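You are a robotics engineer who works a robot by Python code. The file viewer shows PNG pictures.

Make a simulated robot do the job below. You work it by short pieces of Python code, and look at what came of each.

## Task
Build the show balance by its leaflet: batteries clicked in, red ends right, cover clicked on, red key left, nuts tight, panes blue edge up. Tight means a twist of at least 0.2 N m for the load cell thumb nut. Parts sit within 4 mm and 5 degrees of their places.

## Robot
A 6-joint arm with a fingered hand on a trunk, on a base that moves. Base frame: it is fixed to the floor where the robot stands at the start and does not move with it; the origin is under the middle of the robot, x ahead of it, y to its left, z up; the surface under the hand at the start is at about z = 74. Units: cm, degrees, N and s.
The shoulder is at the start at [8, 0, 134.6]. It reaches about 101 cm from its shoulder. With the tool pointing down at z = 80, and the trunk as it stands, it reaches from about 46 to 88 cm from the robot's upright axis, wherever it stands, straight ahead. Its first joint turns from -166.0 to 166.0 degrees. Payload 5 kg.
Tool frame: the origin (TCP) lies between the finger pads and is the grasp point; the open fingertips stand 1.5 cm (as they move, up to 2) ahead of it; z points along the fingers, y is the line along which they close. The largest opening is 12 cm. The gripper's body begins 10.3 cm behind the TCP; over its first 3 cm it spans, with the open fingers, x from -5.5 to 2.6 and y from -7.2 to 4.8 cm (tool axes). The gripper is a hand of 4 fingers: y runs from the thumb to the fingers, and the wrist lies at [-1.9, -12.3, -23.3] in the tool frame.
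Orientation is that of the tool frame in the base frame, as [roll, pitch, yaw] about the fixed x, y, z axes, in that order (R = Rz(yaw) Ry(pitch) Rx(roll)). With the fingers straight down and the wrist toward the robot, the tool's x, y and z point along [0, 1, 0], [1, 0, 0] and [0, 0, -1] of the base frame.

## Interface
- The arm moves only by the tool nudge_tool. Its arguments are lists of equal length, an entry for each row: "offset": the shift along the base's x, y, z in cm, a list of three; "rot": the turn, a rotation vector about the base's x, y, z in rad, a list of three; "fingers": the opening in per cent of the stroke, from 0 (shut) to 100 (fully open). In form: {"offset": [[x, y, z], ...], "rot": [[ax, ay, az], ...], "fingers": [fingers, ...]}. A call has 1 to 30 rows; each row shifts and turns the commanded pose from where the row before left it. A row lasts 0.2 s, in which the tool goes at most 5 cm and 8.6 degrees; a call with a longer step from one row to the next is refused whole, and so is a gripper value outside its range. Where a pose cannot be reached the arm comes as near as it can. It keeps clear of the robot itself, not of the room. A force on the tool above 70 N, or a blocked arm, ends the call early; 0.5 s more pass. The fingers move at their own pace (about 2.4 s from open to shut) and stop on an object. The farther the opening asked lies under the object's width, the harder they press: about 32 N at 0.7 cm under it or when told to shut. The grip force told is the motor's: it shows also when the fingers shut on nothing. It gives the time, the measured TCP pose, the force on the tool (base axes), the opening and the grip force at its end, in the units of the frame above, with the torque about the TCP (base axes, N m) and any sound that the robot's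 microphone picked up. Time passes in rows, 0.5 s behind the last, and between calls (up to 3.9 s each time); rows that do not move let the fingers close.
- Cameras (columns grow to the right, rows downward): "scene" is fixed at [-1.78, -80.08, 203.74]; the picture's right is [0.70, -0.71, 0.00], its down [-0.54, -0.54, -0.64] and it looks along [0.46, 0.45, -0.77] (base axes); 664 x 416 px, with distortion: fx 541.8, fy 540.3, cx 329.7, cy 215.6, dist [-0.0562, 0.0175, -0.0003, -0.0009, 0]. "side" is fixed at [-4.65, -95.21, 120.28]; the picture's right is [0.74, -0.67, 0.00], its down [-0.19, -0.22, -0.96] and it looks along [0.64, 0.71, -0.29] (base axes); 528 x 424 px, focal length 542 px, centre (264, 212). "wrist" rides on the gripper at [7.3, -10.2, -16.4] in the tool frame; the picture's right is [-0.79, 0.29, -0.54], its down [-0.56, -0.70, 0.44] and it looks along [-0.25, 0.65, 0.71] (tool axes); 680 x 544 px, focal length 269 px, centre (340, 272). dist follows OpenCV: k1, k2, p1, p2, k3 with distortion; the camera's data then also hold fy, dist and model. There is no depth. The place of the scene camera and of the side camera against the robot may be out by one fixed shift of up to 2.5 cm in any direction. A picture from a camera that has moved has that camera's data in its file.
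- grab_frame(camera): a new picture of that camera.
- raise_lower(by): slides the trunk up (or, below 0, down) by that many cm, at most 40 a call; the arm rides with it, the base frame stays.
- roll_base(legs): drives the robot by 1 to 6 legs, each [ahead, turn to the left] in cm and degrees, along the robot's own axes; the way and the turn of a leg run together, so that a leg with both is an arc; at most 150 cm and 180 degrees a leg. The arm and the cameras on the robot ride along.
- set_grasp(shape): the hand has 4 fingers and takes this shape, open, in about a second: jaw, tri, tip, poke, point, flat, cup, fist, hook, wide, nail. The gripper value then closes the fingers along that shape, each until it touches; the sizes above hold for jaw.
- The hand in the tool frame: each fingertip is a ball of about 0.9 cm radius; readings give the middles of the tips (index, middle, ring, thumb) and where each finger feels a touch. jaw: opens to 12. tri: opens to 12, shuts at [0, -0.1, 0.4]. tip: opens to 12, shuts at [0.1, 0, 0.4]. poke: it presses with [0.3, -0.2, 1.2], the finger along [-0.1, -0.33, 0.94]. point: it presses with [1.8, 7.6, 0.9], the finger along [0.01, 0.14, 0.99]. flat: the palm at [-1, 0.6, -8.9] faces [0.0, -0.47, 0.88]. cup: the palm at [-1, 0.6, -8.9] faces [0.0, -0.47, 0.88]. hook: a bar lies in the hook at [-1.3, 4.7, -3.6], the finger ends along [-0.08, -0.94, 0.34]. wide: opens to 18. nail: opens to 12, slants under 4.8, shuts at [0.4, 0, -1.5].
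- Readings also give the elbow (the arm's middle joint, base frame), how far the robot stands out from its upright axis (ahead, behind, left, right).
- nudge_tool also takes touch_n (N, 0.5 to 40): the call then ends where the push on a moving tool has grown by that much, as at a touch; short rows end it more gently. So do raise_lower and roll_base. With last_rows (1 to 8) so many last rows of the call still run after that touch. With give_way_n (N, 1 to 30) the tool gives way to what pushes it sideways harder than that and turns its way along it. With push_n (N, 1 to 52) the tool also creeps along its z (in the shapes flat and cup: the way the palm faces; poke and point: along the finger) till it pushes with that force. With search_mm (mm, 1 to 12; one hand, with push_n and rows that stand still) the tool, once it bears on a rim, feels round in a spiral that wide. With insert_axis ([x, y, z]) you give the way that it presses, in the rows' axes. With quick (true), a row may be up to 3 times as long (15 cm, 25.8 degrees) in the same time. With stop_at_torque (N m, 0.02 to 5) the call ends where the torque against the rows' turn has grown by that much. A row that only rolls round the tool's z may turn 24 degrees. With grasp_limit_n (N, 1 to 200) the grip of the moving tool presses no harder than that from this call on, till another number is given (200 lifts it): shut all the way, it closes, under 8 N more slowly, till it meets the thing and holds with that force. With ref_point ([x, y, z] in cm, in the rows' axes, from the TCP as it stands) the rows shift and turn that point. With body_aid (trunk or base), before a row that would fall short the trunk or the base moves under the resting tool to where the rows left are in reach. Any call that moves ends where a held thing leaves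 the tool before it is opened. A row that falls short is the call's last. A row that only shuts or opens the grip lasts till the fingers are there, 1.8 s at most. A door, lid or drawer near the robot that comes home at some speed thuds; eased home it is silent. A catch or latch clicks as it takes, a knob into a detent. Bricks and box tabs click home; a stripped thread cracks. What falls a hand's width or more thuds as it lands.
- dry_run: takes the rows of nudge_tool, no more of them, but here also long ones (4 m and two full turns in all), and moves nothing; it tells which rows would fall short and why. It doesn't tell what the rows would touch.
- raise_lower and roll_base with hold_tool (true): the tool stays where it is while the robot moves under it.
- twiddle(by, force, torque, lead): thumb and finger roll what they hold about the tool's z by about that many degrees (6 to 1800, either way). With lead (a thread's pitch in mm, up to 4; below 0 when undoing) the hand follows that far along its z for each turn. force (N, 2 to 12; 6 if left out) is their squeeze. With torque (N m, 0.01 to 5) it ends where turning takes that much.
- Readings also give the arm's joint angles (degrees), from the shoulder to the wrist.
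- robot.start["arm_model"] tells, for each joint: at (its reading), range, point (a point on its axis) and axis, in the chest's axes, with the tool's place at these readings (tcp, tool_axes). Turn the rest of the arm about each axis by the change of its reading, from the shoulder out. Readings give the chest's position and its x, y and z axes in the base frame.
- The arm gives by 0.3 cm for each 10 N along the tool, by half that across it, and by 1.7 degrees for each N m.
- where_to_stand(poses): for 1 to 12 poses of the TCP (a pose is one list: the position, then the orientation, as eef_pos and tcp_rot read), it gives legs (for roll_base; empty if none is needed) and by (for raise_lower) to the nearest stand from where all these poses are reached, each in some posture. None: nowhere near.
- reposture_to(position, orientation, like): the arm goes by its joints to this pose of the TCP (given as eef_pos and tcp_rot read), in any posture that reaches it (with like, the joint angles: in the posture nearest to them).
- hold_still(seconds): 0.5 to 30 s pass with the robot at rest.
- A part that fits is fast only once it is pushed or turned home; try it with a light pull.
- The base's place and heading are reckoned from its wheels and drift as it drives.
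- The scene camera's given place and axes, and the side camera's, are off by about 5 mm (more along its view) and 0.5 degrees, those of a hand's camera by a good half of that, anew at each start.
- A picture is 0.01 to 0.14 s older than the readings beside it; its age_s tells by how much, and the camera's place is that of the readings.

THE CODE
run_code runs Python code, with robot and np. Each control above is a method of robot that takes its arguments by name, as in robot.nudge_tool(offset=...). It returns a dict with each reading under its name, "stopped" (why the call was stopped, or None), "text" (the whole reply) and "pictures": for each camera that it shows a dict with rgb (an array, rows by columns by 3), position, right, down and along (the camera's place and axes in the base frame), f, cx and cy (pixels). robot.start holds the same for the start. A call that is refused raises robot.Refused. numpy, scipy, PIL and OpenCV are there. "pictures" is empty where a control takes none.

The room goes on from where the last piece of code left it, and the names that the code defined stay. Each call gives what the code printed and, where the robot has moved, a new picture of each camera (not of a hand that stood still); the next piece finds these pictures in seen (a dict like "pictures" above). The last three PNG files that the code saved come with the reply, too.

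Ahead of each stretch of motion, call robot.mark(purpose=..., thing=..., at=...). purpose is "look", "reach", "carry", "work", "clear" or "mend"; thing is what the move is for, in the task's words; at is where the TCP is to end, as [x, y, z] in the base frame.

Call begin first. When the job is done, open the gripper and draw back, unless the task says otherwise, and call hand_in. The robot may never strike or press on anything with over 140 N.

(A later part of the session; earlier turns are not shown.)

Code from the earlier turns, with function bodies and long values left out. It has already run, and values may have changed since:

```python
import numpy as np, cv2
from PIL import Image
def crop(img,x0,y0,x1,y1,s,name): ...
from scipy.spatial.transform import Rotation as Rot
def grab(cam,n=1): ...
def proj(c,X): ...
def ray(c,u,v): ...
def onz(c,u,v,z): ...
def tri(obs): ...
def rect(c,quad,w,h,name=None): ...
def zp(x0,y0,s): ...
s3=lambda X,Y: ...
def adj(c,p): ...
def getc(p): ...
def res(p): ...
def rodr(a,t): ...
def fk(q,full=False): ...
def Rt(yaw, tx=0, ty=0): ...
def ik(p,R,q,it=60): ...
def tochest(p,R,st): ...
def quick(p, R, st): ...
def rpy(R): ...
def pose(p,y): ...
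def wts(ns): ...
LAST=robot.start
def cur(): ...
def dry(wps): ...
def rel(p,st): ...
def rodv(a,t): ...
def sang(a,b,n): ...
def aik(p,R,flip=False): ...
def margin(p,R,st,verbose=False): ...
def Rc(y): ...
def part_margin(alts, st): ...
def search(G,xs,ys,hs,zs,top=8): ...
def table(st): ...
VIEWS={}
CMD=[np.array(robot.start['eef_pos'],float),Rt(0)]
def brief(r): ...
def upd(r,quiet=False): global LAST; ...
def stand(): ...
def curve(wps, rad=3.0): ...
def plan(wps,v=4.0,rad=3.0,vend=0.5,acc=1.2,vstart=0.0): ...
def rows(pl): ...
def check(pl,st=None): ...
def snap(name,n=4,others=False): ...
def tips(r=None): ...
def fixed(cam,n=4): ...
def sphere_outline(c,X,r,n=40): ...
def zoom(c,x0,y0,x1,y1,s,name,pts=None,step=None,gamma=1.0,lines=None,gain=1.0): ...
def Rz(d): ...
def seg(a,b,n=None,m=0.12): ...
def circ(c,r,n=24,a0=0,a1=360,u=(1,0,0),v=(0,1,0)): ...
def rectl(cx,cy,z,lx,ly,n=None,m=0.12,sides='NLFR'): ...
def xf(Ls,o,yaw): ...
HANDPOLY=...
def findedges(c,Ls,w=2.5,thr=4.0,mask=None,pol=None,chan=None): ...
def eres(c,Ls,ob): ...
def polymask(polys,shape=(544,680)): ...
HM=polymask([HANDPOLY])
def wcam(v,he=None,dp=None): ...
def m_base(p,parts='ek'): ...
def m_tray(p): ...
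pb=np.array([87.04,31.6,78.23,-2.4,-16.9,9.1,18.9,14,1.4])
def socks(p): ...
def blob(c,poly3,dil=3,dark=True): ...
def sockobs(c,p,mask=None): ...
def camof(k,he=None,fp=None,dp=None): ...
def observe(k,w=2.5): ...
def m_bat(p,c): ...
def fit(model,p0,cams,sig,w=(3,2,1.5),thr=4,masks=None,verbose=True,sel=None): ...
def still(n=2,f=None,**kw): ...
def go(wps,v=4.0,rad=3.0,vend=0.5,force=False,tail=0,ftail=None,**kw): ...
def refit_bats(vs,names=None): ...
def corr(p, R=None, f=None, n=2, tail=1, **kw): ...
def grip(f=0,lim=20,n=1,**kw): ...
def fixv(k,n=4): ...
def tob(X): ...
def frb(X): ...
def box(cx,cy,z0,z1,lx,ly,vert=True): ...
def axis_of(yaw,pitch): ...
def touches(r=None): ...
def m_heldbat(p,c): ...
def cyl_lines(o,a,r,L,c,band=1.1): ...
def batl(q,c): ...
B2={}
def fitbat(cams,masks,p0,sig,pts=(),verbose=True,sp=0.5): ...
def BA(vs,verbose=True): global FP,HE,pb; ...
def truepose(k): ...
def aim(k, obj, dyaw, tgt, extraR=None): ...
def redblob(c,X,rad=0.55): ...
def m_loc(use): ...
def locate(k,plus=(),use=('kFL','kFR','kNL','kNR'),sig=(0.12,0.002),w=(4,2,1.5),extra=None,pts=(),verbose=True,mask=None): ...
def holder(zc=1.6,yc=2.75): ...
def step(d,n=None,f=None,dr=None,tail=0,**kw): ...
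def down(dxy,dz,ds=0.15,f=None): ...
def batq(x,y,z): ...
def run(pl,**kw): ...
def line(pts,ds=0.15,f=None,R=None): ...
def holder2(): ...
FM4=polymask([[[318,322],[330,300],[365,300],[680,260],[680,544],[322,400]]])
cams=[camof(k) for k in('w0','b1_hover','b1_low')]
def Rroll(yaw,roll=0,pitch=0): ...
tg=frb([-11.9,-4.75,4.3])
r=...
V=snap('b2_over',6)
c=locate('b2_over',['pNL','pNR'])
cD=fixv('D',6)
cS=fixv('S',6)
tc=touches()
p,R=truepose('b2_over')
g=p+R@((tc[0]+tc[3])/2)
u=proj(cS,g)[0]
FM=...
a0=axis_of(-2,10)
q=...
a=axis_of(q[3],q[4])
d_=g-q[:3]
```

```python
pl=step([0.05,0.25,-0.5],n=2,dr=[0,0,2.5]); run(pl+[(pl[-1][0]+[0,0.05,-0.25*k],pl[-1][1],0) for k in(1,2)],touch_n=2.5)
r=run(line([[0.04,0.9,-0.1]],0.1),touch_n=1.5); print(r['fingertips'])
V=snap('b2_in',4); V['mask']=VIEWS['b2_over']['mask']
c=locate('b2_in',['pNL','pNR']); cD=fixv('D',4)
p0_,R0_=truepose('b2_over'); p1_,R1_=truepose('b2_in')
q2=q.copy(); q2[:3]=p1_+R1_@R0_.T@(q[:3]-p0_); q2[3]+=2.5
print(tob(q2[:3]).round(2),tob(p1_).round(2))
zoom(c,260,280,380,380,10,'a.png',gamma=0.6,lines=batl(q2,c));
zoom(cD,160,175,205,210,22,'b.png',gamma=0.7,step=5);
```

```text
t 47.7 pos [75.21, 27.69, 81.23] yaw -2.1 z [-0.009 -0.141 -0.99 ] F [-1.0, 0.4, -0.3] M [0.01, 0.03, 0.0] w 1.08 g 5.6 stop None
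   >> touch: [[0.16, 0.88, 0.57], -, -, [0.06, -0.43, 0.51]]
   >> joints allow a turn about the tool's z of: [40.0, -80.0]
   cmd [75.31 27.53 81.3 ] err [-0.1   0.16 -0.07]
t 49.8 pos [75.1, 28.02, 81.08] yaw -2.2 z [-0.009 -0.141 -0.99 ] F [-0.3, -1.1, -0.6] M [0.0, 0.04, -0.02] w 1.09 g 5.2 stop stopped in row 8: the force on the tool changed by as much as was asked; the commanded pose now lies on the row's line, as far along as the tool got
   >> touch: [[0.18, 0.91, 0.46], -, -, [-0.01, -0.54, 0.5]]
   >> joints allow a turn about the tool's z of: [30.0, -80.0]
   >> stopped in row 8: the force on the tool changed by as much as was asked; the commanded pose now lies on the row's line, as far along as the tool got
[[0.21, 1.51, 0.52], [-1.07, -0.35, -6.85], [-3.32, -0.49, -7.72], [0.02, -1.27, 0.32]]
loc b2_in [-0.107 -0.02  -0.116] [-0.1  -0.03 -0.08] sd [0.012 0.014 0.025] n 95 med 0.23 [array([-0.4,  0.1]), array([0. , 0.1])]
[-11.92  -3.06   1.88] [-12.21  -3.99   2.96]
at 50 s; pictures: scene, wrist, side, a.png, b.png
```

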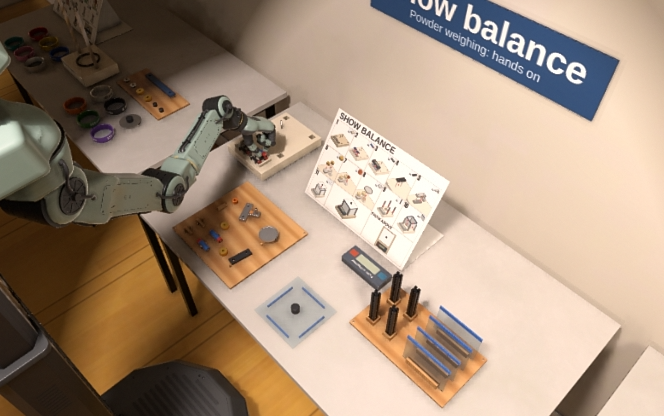

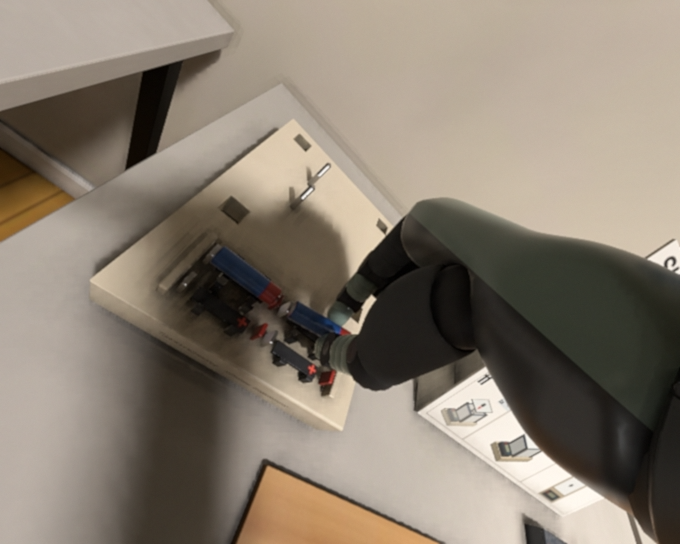

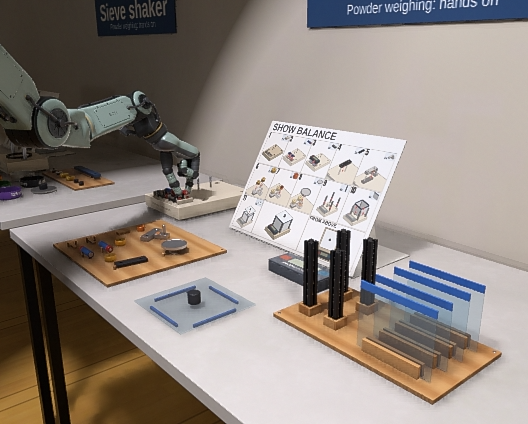

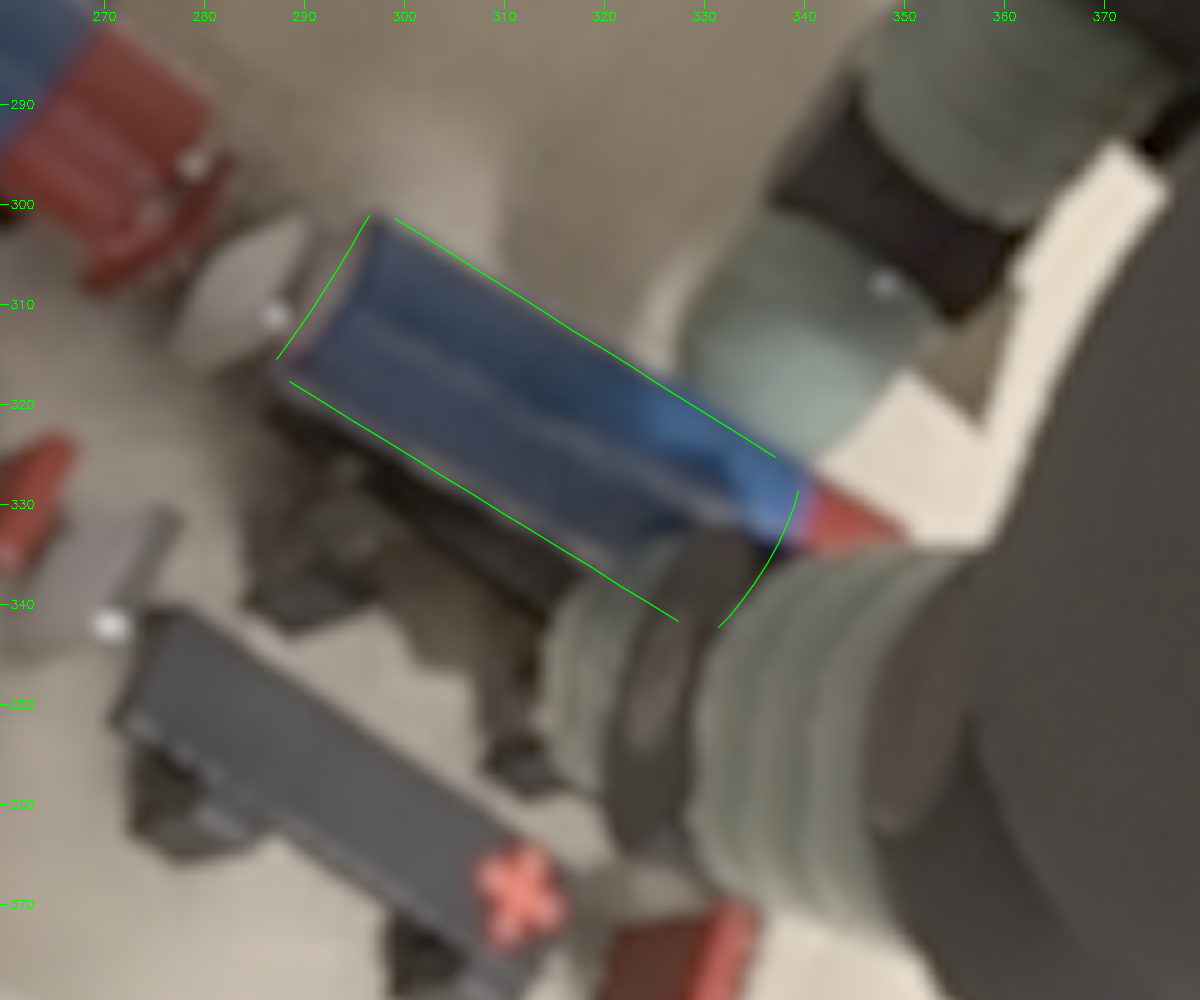

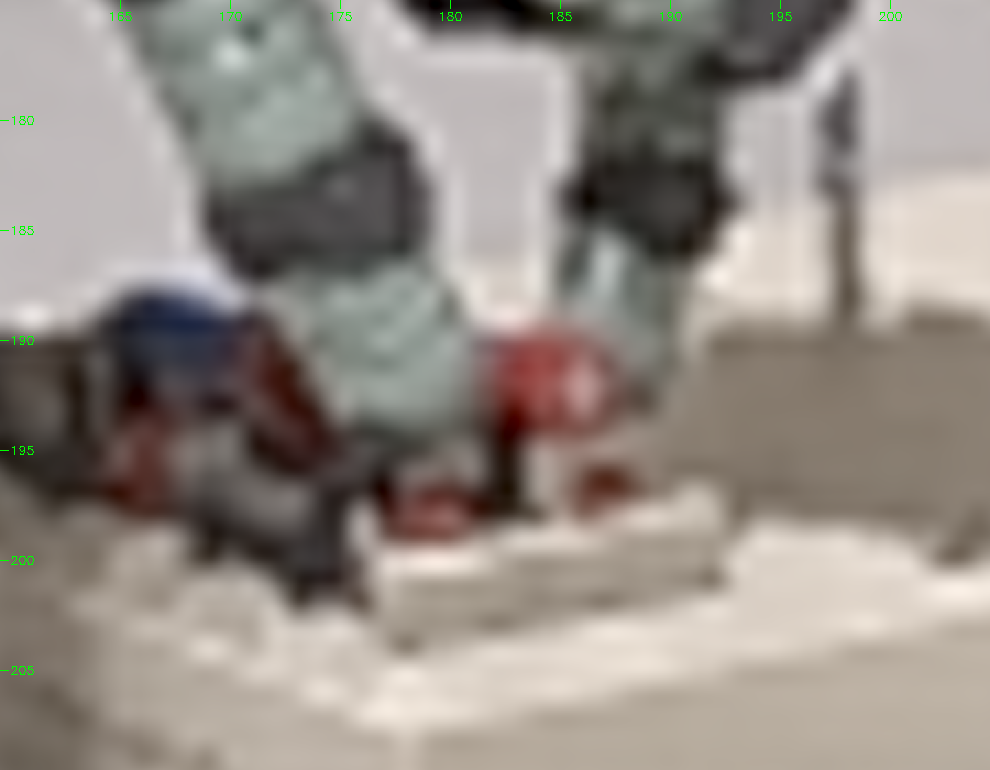

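```python
r=run(step([0.08,0.0,-1.0],n=8,dr=[9,0,0]),touch_n=3); print(r['fingertips'],tob(cur()[0]))
cD=fixv('D',3); im1=zoom(cD,160,175,205,210,22,None,gamma=0.7,step=5);
r=still(2,20)
V=snap('b2_rel',4); c=wcam(V); cD=fixv('D',3)
zoom(c,260,280,380,380,10,'a.png',gamma=0.6,lines=batl(batq(-11.9,-3.05,1.22),c));
Image.fromarray(np.vstack([im1,zoom(cD,160,175,205,210,22,None,gamma=0.7,step=5)])).save('b.png')
```

```text
t 51.4 pos [75.16, 27.8, 80.59] yaw -2.2 z [-0.002 -0.049 -0.999] F [-1.4, -3.6, 1.8] M [0.0, 0.06, -0.03] w 0.94 g 9.4 stop stopped in row 6: the force on the tool changed by as much as was asked; the commanded pose now lies on the row's line, as far along as the tool got
   >> touch: [[0.22, 0.95, 0.64], -, -, [-0.03, -0.66, 0.72]]
   >> joints allow a turn about the tool's z of: [40.0, -80.0]
   >> stopped in row 6: the force on the tool changed by as much as was asked; the commanded pose now lies on the row's line, as far along as the tool got
[[0.21, 1.51, 0.52], [-1.12, -0.15, -6.98], [-3.3, -0.45, -7.79], [0.02, -1.27, 0.32]] [-12.02799876  -4.18190343   2.58702006]
t 53.1 pos [75.22, 28.0, 80.64] yaw -1.9 z [-0.003 -0.04  -0.999] F [0.2, 0.3, -0.4] M [0.01, 0.0, -0.01] w 2.45 g 0.1 stop None
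   >> mean force: [0.09, -0.72, 0.23]
   >> joints allow a turn about the tool's z of: [40.0, -80.0]
at 53 s; pictures: scene, wrist, side, a.png, b.png
```

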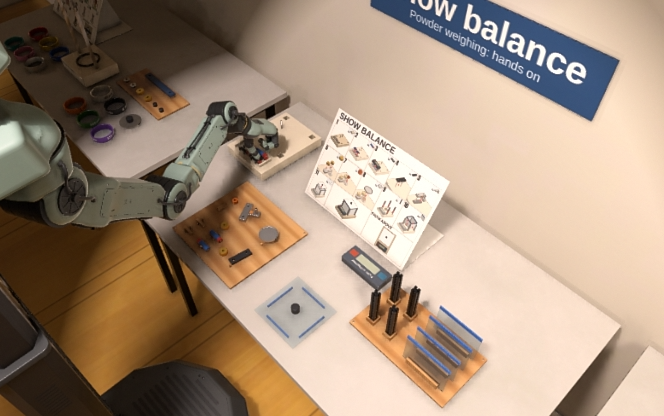

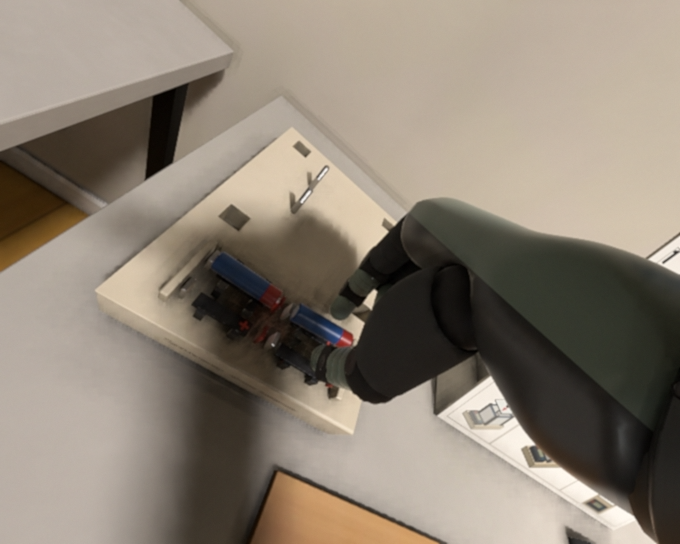

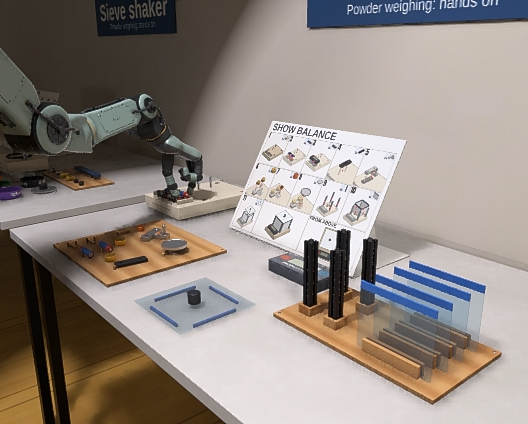

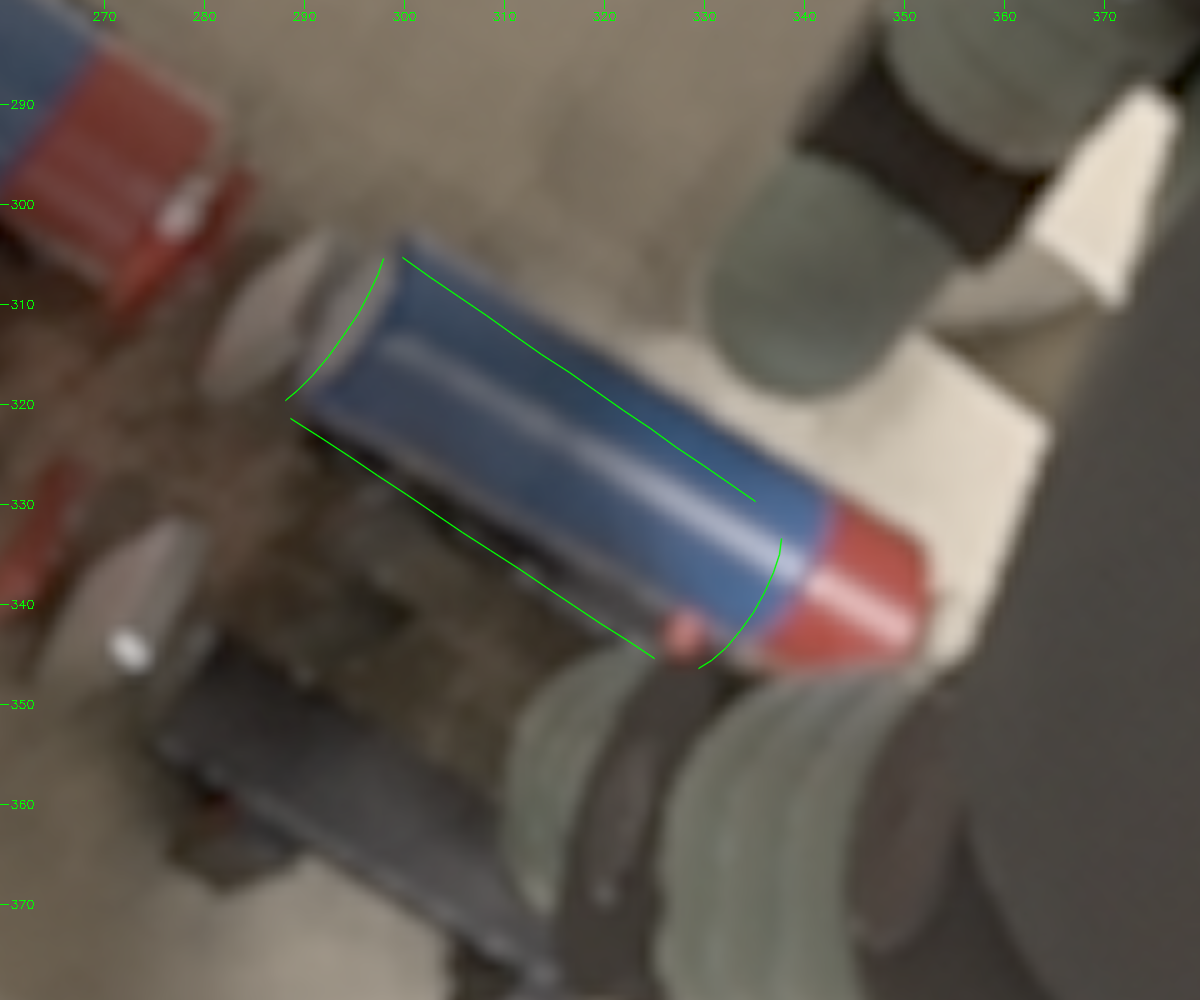

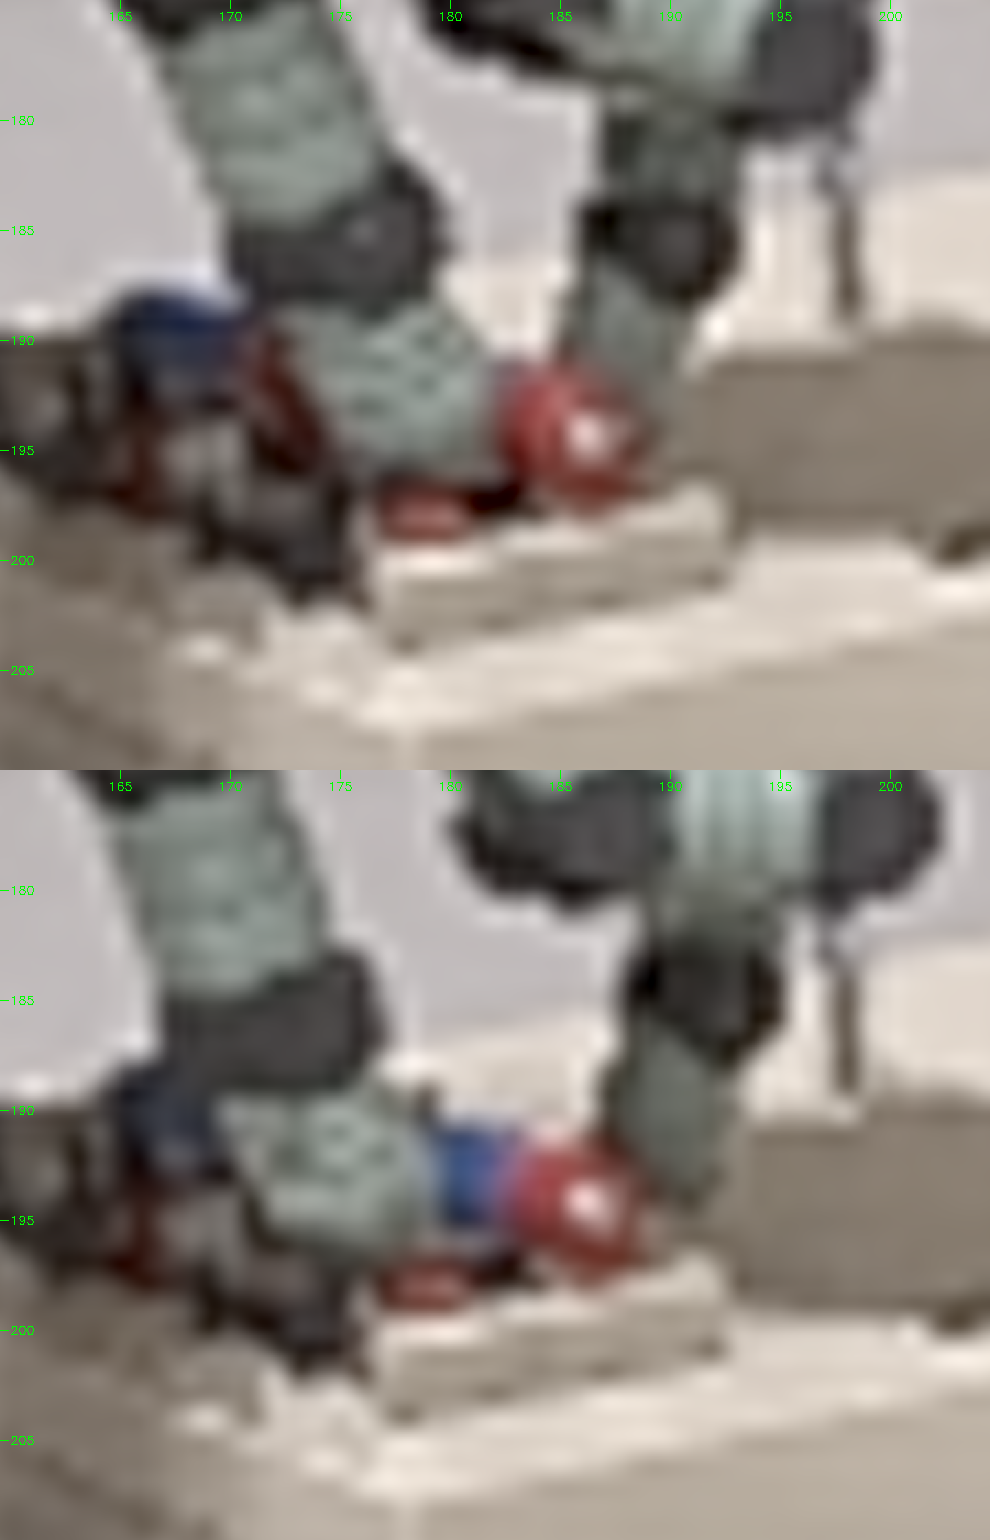

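```python
V['mask']=polymask([HANDPOLY,[[283,322],[297,298],[356,330],[340,350]]])
c=locate('b2_rel',[]); 
FM2=polymask([[[308,352],[316,343],[360,345],[365,300],[680,260],[680,544],[308,400]]])
q=batq(-11.9,-3.05,1.7); q[4]=7
q=fitbat([c],[FM2],q,[.03,.3,.3,0.7,6,0,0],pts=[(cD,(186.4,194.1))])
a=axis_of(q[3],q[4]); print(tob(q[:3]).round(2),'left end',tob(q[:3]-2.4*a).round(2),'red end',tob(q[:3]+2.6*a).round(2))
robot.mark(purpose='work',thing='second battery',at=[75.2,26.6,81.0])
tg=frb([-11.85,-5.55,4.35])
go([(CMD[0]+[0,-0.2,1.3],Rt(-2.85),20),(tg,Rt(-2.85),4)],v=1.2,rad=0.5,tail=1,ftail=0,grasp_limit_n=10); print(LAST['fingertips'])
r=run(line([[0,0,-0.5],[0.03,0.6,-1.3]],0.16,f=0),touch_n=12); print(r['fingertips'],tob(cur()[0]))
V=snap('tmp',3); c=wcam(V); cD=fixv('D',3)
zoom(c,240,280,380,380,8,'a.png',gamma=0.6,lines=batl(batq(-11.9,-3.05,1.22),c));
zoom(cD,160,175,205,210,22,'b.png',gamma=0.7,step=5);
```

```text
loc b2_rel [-0.048 -0.067 -0.048] [-0.01 -0.   -0.17] sd [0.015 0.019 0.04 ] n 90 med 0.18 []
bat [75.401 28.766 79.644 -1.989  5.438  0.715  0.93 ] sd [0.06 0.06 0.1  0.94 1.53 0.   0.  ] [44] [0.46] [array([0.6, 1. ])]
[-11.83  -3.21   1.64] left end [-11.87  -0.82   1.41] red end [-11.8   -5.79   1.89]
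rows 4 min margin 18.3 at 0; every row is in reach
t 55.0 pos [75.09, 26.53, 82.23] yaw -2.6 z [-0.005  0.011 -1.   ] F [-1.1, -0.8, -0.2] M [0.01, -0.01, -0.01] w 0.0 g 10.0 stop None
   >> joints allow a turn about the tool's z of: [50.0, -80.0]
   cmd [75.27 26.42 82.35] err [-0.18  0.11 -0.12]
[[0.3, 0.55, 0.5], [-1.11, -0.43, -5.71], [-3.3, -0.82, -6.58], [-0.02, -1.05, 0.32]]
t 58.1 pos [75.17, 26.95, 80.99] yaw -2.5 z [ 0.    0.01 -1.  ] F [-0.2, -4.3, 7.5] M [0.0, -0.05, -0.05] w 0.0 g 10.0 stop None
   >> touch: [[0.36, 0.05, 0.88], -, -, -]
   >> joints allow a turn about the tool's z of: [50.0, -80.0]
   cmd [75.3  27.02 80.55] err [-0.13 -0.07  0.44]
[[0.25, 0.36, 0.53], [-1.08, -0.42, -5.91], [-3.27, -0.82, -6.82], [-0.09, -1.03, 0.4]] [-11.97571872  -5.03035307   2.98702006]
at 58 s; pictures: scene, wrist, side, a.png, b.png
```

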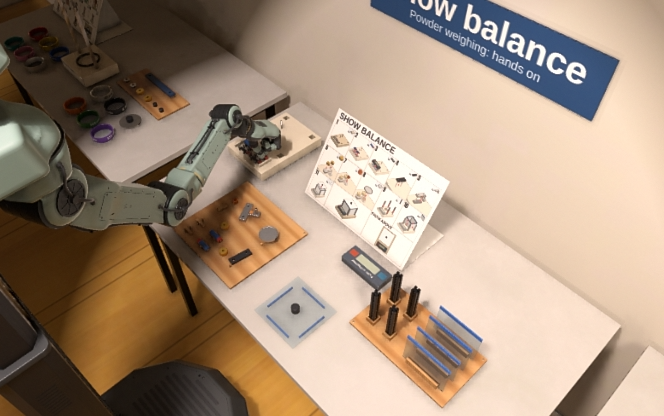

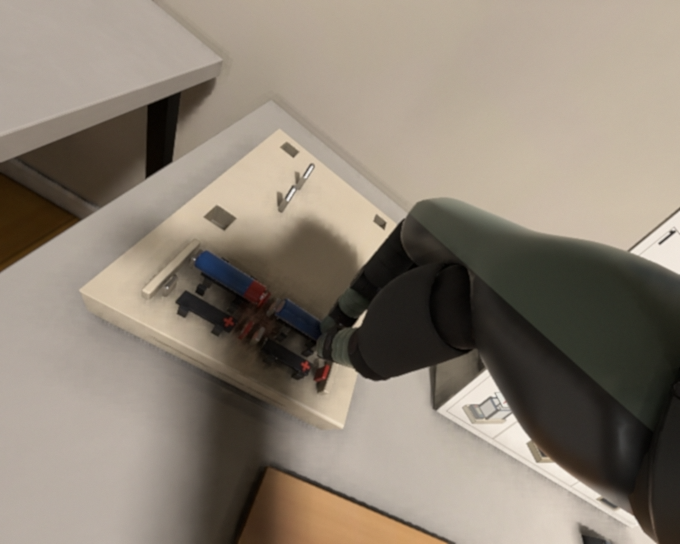

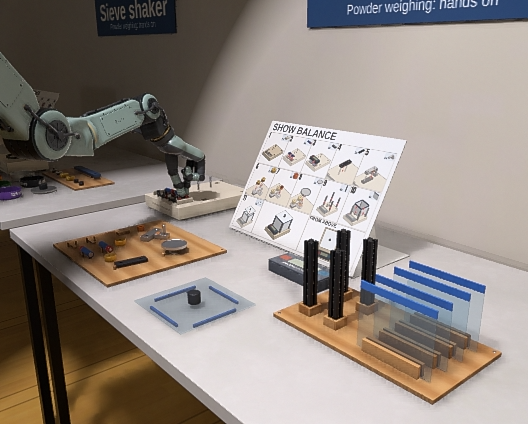

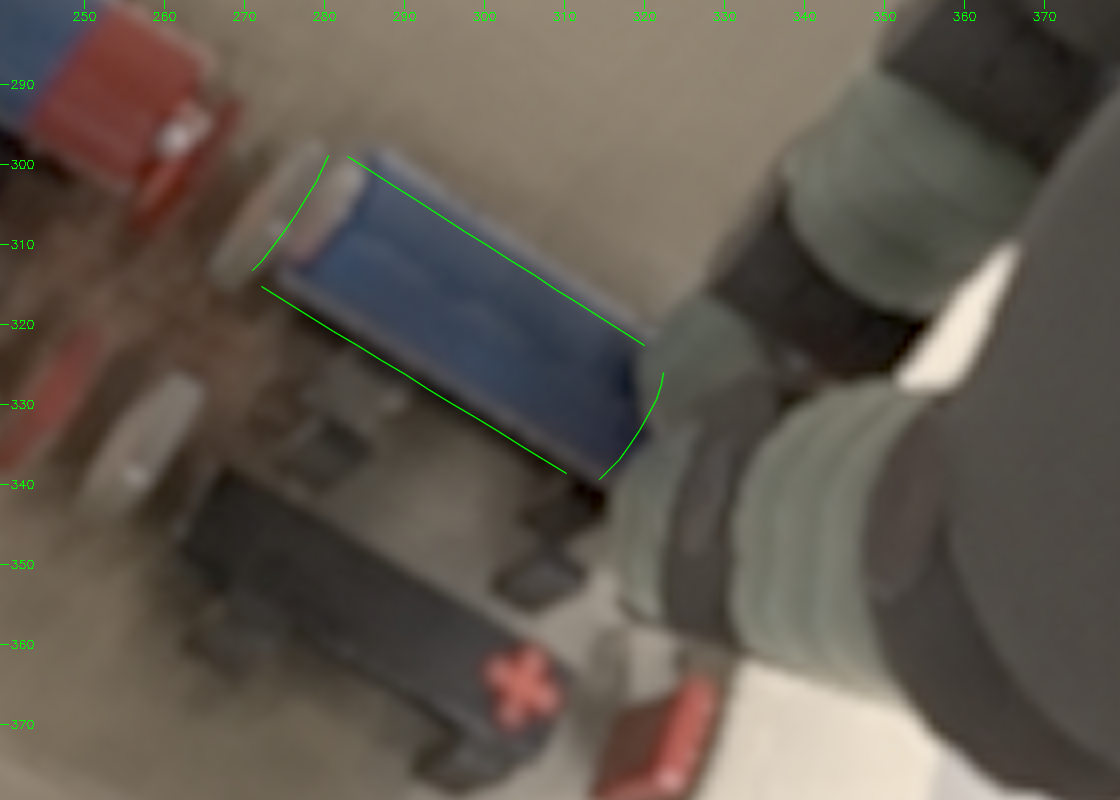

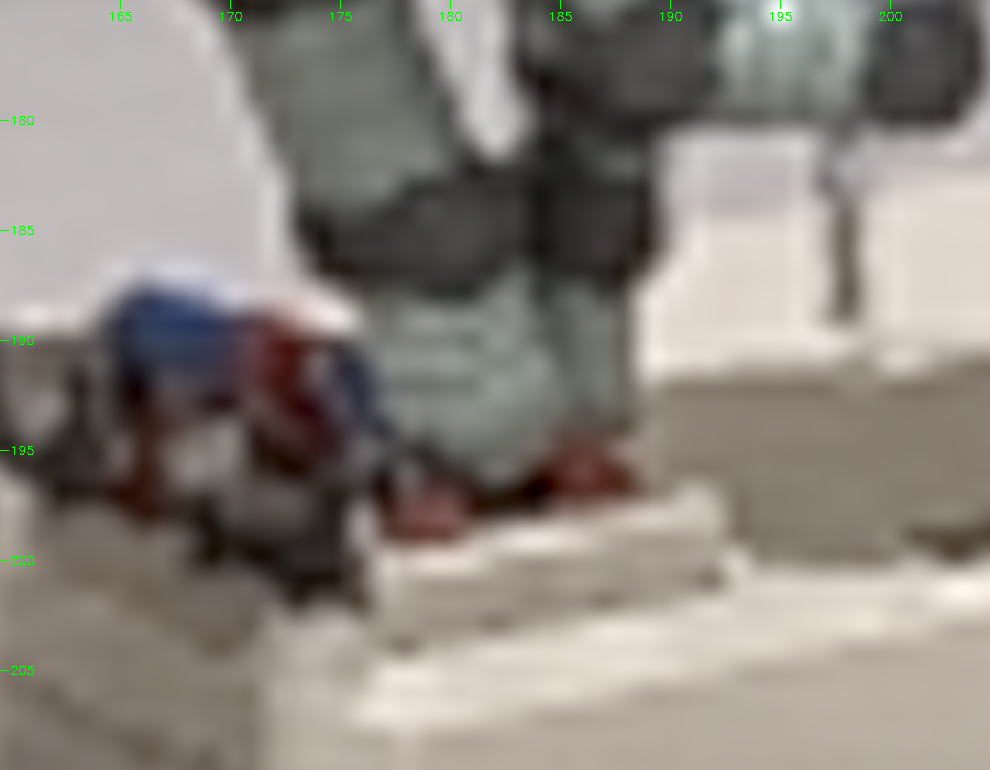

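```python
VIEWS['b2_p1']=V; V['mask']=polymask([HANDPOLY,[[270,318],[285,293],[356,330],[340,350]]])
c=locate('b2_p1',['pNL','pNR']); 
q=batq(-11.9,-3.1,1.55); q[4]=-7
q=fitbat([c],[FM4],q,[.03,.3,.3,0.7,6,0,0])
a=axis_of(q[3],q[4]); print(tob(q[:3]).round(2),'left end',tob(q[:3]-2.4*a).round(2),'red end',tob(q[:3]+2.6*a).round(2))
tg=frb([-11.65,-3.15,3.8])
go([(CMD[0]+[0,0.1,1.4],Rt(-2.85),0),(tg+[0,-0.3,0.2],Rt(-2.85),0),(tg,Rt(-2.85),0)],v=1.5,rad=0.4)
r=run(line([[0,0,-2.4]],0.2,f=0),touch_n=18); print(r['fingertips'],tob(cur()[0]))
V=snap('tmp',3); c=wcam(V); cD=fixv('D',3)
zoom(c,240,280,380,380,8,'a.png',gamma=0.6,lines=batl(batq(-11.9,-3.05,1.22),c));
zoom(cD,160,175,205,210,22,'b.png',gamma=0.7,step=5);
```

```text
loc b2_p1 [-0.046  0.133 -0.094] [ 0.04 -0.08 -0.31] sd [0.014 0.012 0.032] n 101 med 0.21 [array([0.1, 0.3]), array([-0.2,  0.2])]
bat [75.358 28.797 79.329 -2.709 -4.18   0.715  0.93 ] sd [0.04 0.04 0.07 0.7  1.64 0.   0.  ] [29] [0.32] []
[-11.88  -3.18   1.33] left end [-11.89  -0.78   1.5 ] red end [-11.87  -5.77   1.14]
rows 3 min margin 17.3 at 2; every row is in reach
t 61.5 pos [75.43, 28.91, 81.84] yaw -2.6 z [-0.003  0.011 -1.   ] F [-0.3, 0.7, 0.1] M [0.03, 0.0, -0.03] w 0.0 g 10.2 stop None
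   >> joints allow a turn about the tool's z of: [40.0, -80.0]
   cmd [75.59 28.81 81.8 ] err [-0.16  0.1   0.04]
t 64.7 pos [75.69, 28.94, 80.96] yaw -2.7 z [ 0.011  0.015 -1.   ] F [-0.9, -0.7, 4.6] M [0.01, 0.05, 0.0] w 0.0 g 5.7 stop stopped in row 12: the force on the tool changed by as much as was asked; the commanded pose now lies on the row's line, as far along as the tool got
   >> joints allow a turn about the tool's z of: [40.0, -70.0]
   >> heard: snap
   >> stopped in row 12: the force on the tool changed by as much as was asked; the commanded pose now lies on the row's line, as far along as the tool got
[[0.36, 0.11, 0.33], [-1.12, -0.39, -6.17], [-3.31, -0.69, -7.24], [-0.26, -1.2, 0.42]] [-11.55537681  -3.01694485   2.95702006]
at 65 s; pictures: scene, wrist, side, a.png, b.png
```

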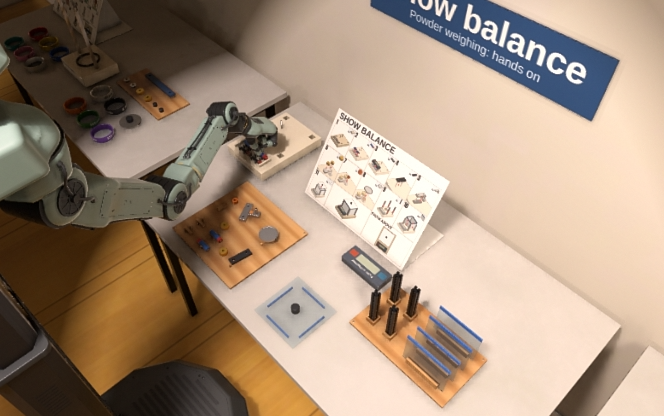

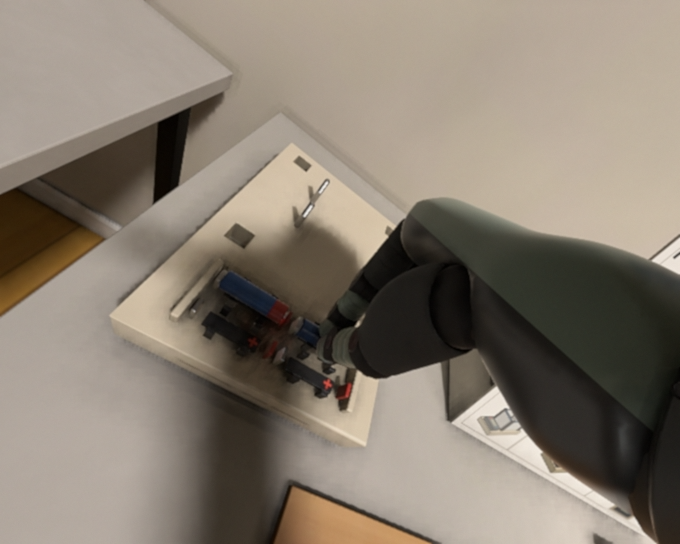

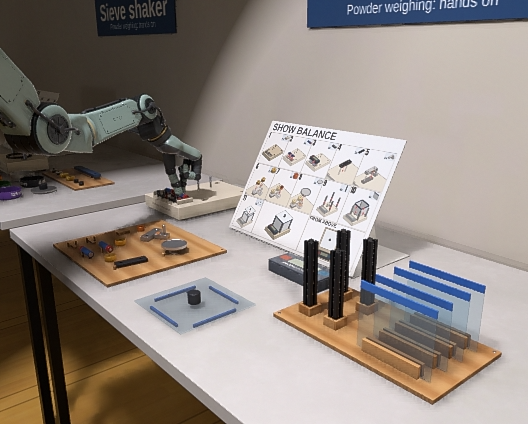

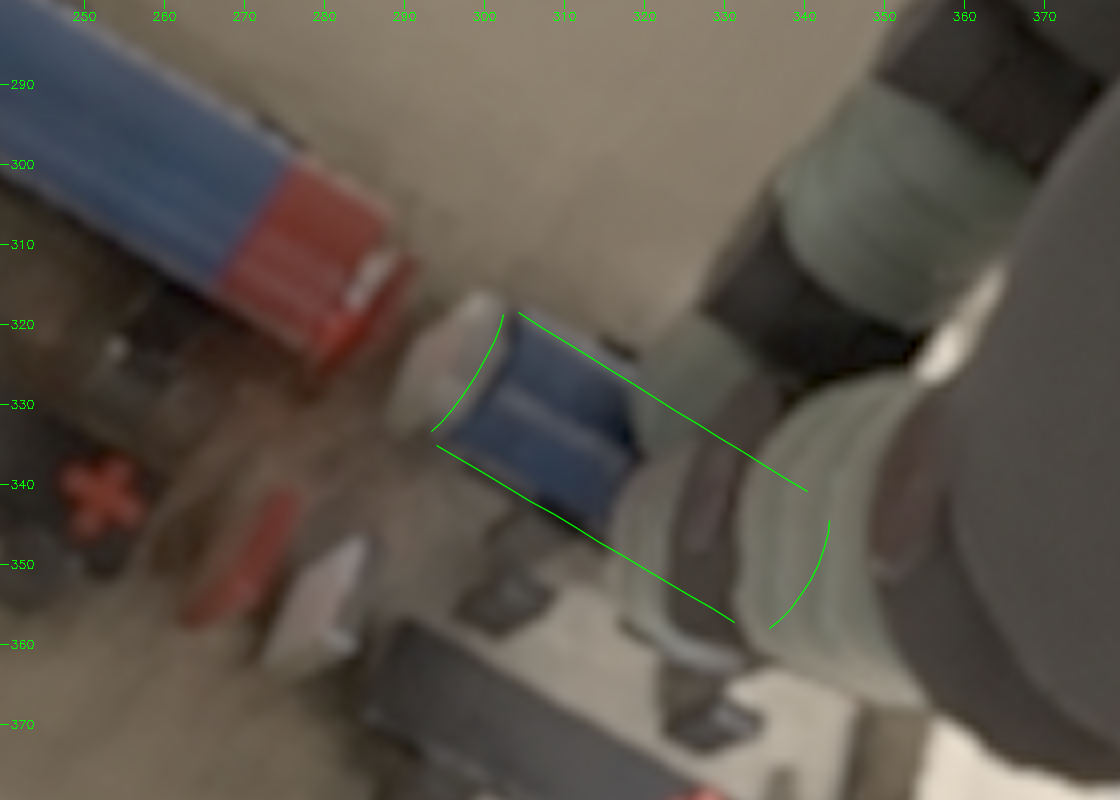

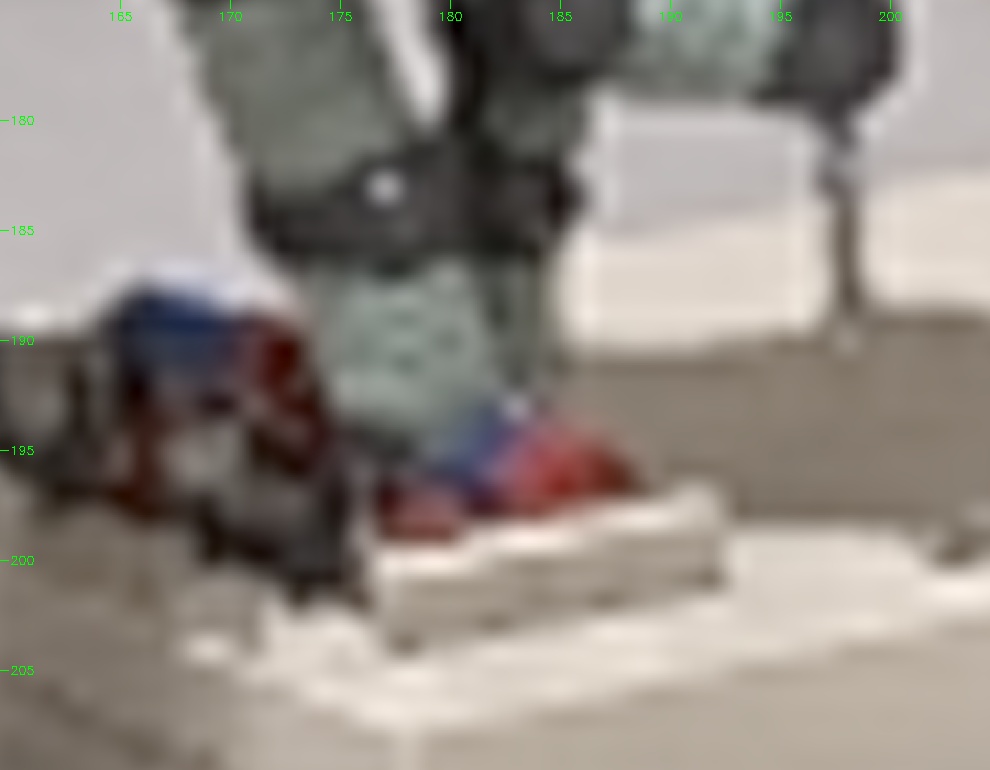

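```python
robot.mark(purpose='reach',thing='third battery',at=[44.66,13.0,76.55])
r=go([(CMD[0]+[-0.3,0,2.5],Rt(-2.8),8),((68,26,85),Rt(-2.6),18),((47,14,83),Rt(-2.4),18),((44.72,13.0,79.3),Rt(-2.4),18)],v=4.5,tail=1)
V=snap('b3_hover',6); c=wcam(V)
q=fitbat([c],[HM],B2['b3'],[.3,.3,0,1,0,0,0])
zoom(c,240,280,400,420,7,'a.png',gamma=0.6,lines=batl(q,c));
```

```text
rows 14 min margin 2.2 at 12; every row is in reach
t 67.8 pos [45.01, 13.32, 78.88] yaw -2.0 z [ 0.013  0.014 -1.   ] F [-0.5, -0.4, 1.0] M [-0.05, 0.0, 0.03] w 2.07 g 0.1 stop None
   >> joints allow a turn about the tool's z of: [60.0, -110.0]
   cmd [44.72 13.   79.3 ] err [ 0.29  0.32 -0.42]
bat [44.574 14.079 76.237 -2.534  0.     0.715  0.93 ] sd [0.02 0.02 0.   0.73 0.   0.   0.  ] [25] [0.42] []
at 68 s; pictures: scene, wrist, side, a.png
```

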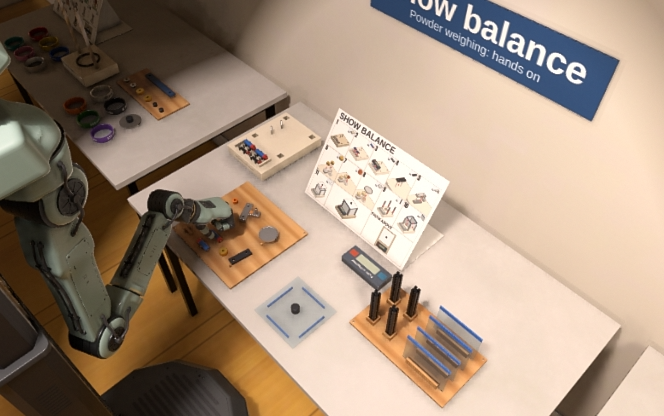

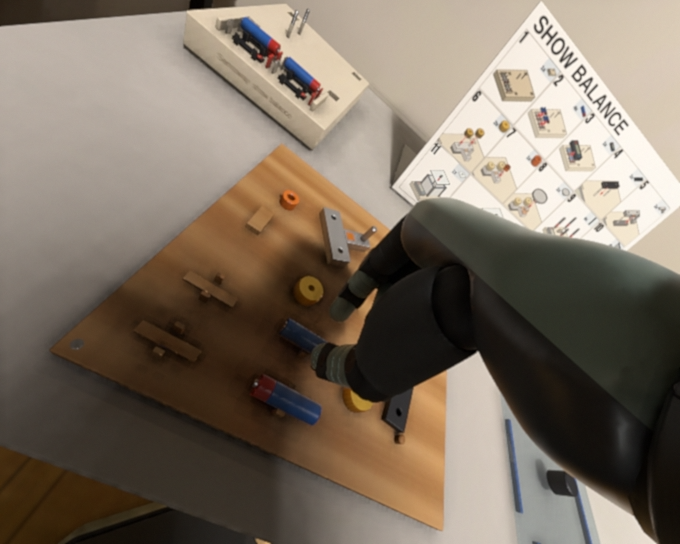

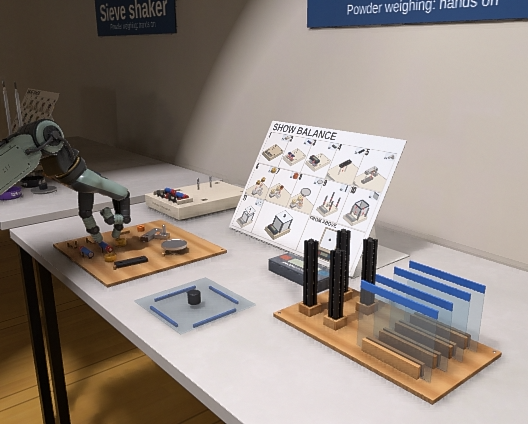

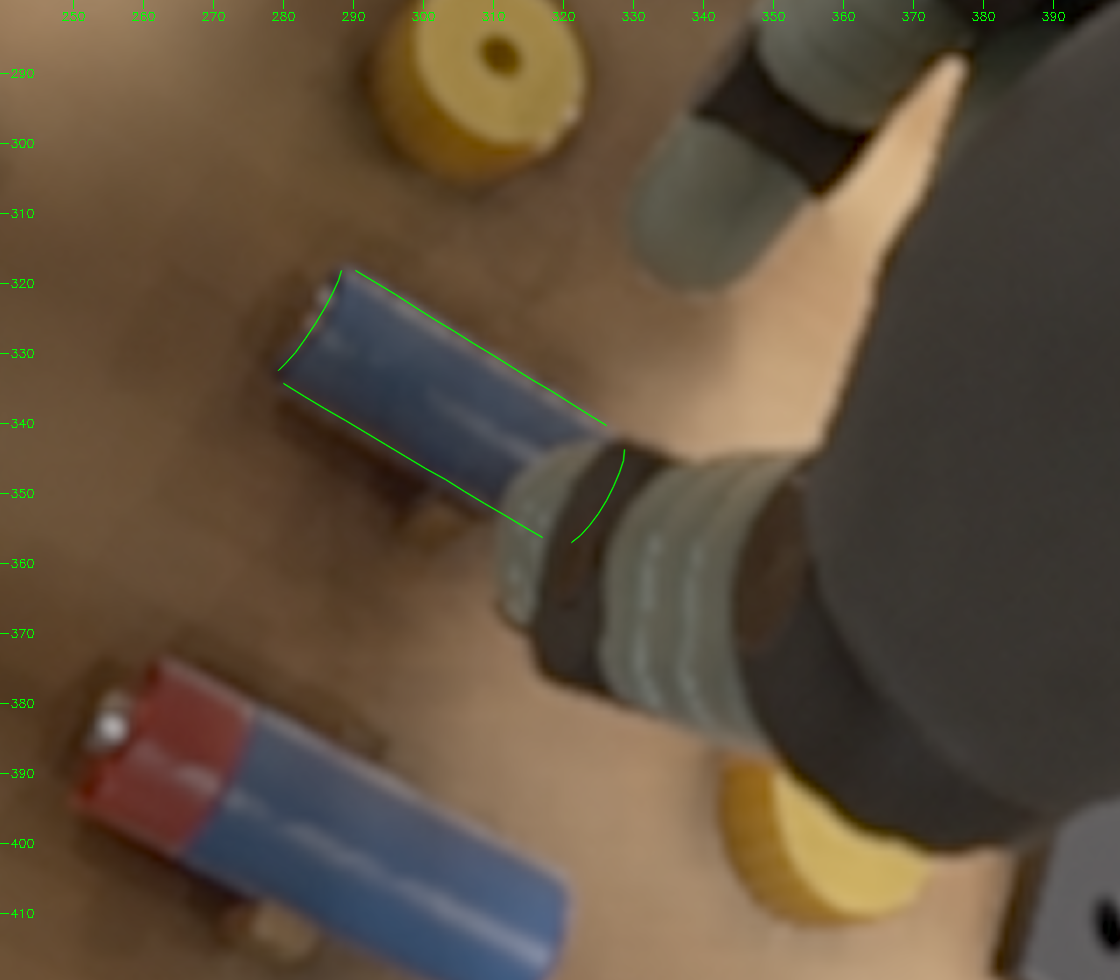

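```python
def sync():
    CMD[0],CMD[1]=cur()
sync()
r=go([((44.66,12.78,77.6),Rt(-2.5),18),((44.66,12.78,76.6),Rt(-2.5),18)],v=1.5,rad=0.5)
r=grip(0,12,2)
robot.mark(purpose='carry',thing='third battery',at=[72.9,33.7,80.8])
p=CMD[0].copy()
tg=frb([-14.6,1.6,4.5])
r=go([(p+[0,0,3.5],Rt(-2.5),0),((49,15.5,84),Rt(-2.5),0),((68,31.5,84.5),Rroll(-3.5,-7,-9),0),(tg,Rroll(-3.5,-8,-12),0)],v=4,rad=2.5,tail=1); print(r['fingertips'])
def look_bat(name,plus):
    global c,cD,cS,g
    V=snap(name,6); V['mask']=polymask([HANDPOLY,[[283,318],[295,296],[352,330],[340,345]]])
    c=locate(name,plus); cD=fixv('D',6); cS=fixv('S',6)
    zoom(c,230,270,400,420,7,'a.png',gamma=0.6,lines=holder());
    tc=touches(); p,R=truepose(name); g=p+R@((tc[0]+tc[3])/2); print('grip at',tob(g))
    u=proj(cD,g)[0]; zoom(cD,u[0]-20,u[1]-12,u[0]+20,u[1]+18,24,'b.png',gamma=0.7,step=5);
    u=proj(cS,g)[0]; zoom(cS,u[0]-20,u[1]-12,u[0]+20,u[1]+18,24,'c.png',gamma=0.7,step=5);
look_bat('b3_over',['pNR'])
```

```text
rows 3 min margin 0.3 at 2; every row is in reach
t 68.8 pos [44.64, 12.84, 76.62] yaw -2.3 z [-0.003  0.    -1.   ] F [0.2, 1.4, -0.2] M [-0.02, 0.0, 0.02] w 2.07 g 0.2 stop None
   >> joints allow a turn about the tool's z of: [70.0, -110.0]
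   cmd [44.66 12.78 76.6 ] err [-0.02  0.06  0.02]
t 70.3 pos [44.64, 12.82, 76.63] yaw -2.3 z [-0.003  0.    -1.   ] F [-0.1, 0.6, 0.4] M [-0.03, -0.03, 0.01] w 0.95 g 12.1 stop None
   >> mean force: [0.18, -0.18, 0.43]
   >> touch: [[0.21, 0.76, 0.62], -, -, [-0.03, -0.58, 0.51]]
   >> joints allow a turn about the tool's z of: [70.0, -110.0]
[[0.19, 1.38, 0.42], [-1.09, -0.55, -6.35], [-3.29, -0.81, -7.33], [0.01, -1.35, 0.21]]
rows 15 min margin 0.7 at 0; every row is in reach
t 73.6 pos [72.79, 33.64, 82.47] yaw -2.0 z [ 0.194 -0.147 -0.97 ] F [-0.4, 0.3, 0.0] M [0.0, 0.01, 0.01] w 0.91 g 11.9 stop None
   >> touch: [[0.17, 0.69, 0.57], -, -, [-0.01, -0.54, 0.54]]
   >> joints allow a turn about the tool's z of: [40.0, -100.0]
   cmd [72.88 33.7  82.5 ] err [-0.09 -0.06 -0.03]
[[0.25, 1.32, 0.53], [-1.14, -0.33, -7.01], [-3.38, -0.55, -7.67], [0.01, -1.35, 0.21]]
loc b3_over [-0.07  -0.157 -0.166] [ 0.1  -0.11  0.36] sd [0.026 0.027 0.038] n 97 med 0.46 [array([ 0., -1.])]
grip at [-14.56053332   1.37894184   3.76691518]
at 74 s; pictures: scene, wrist, side, a.png, b.png, c.png
```

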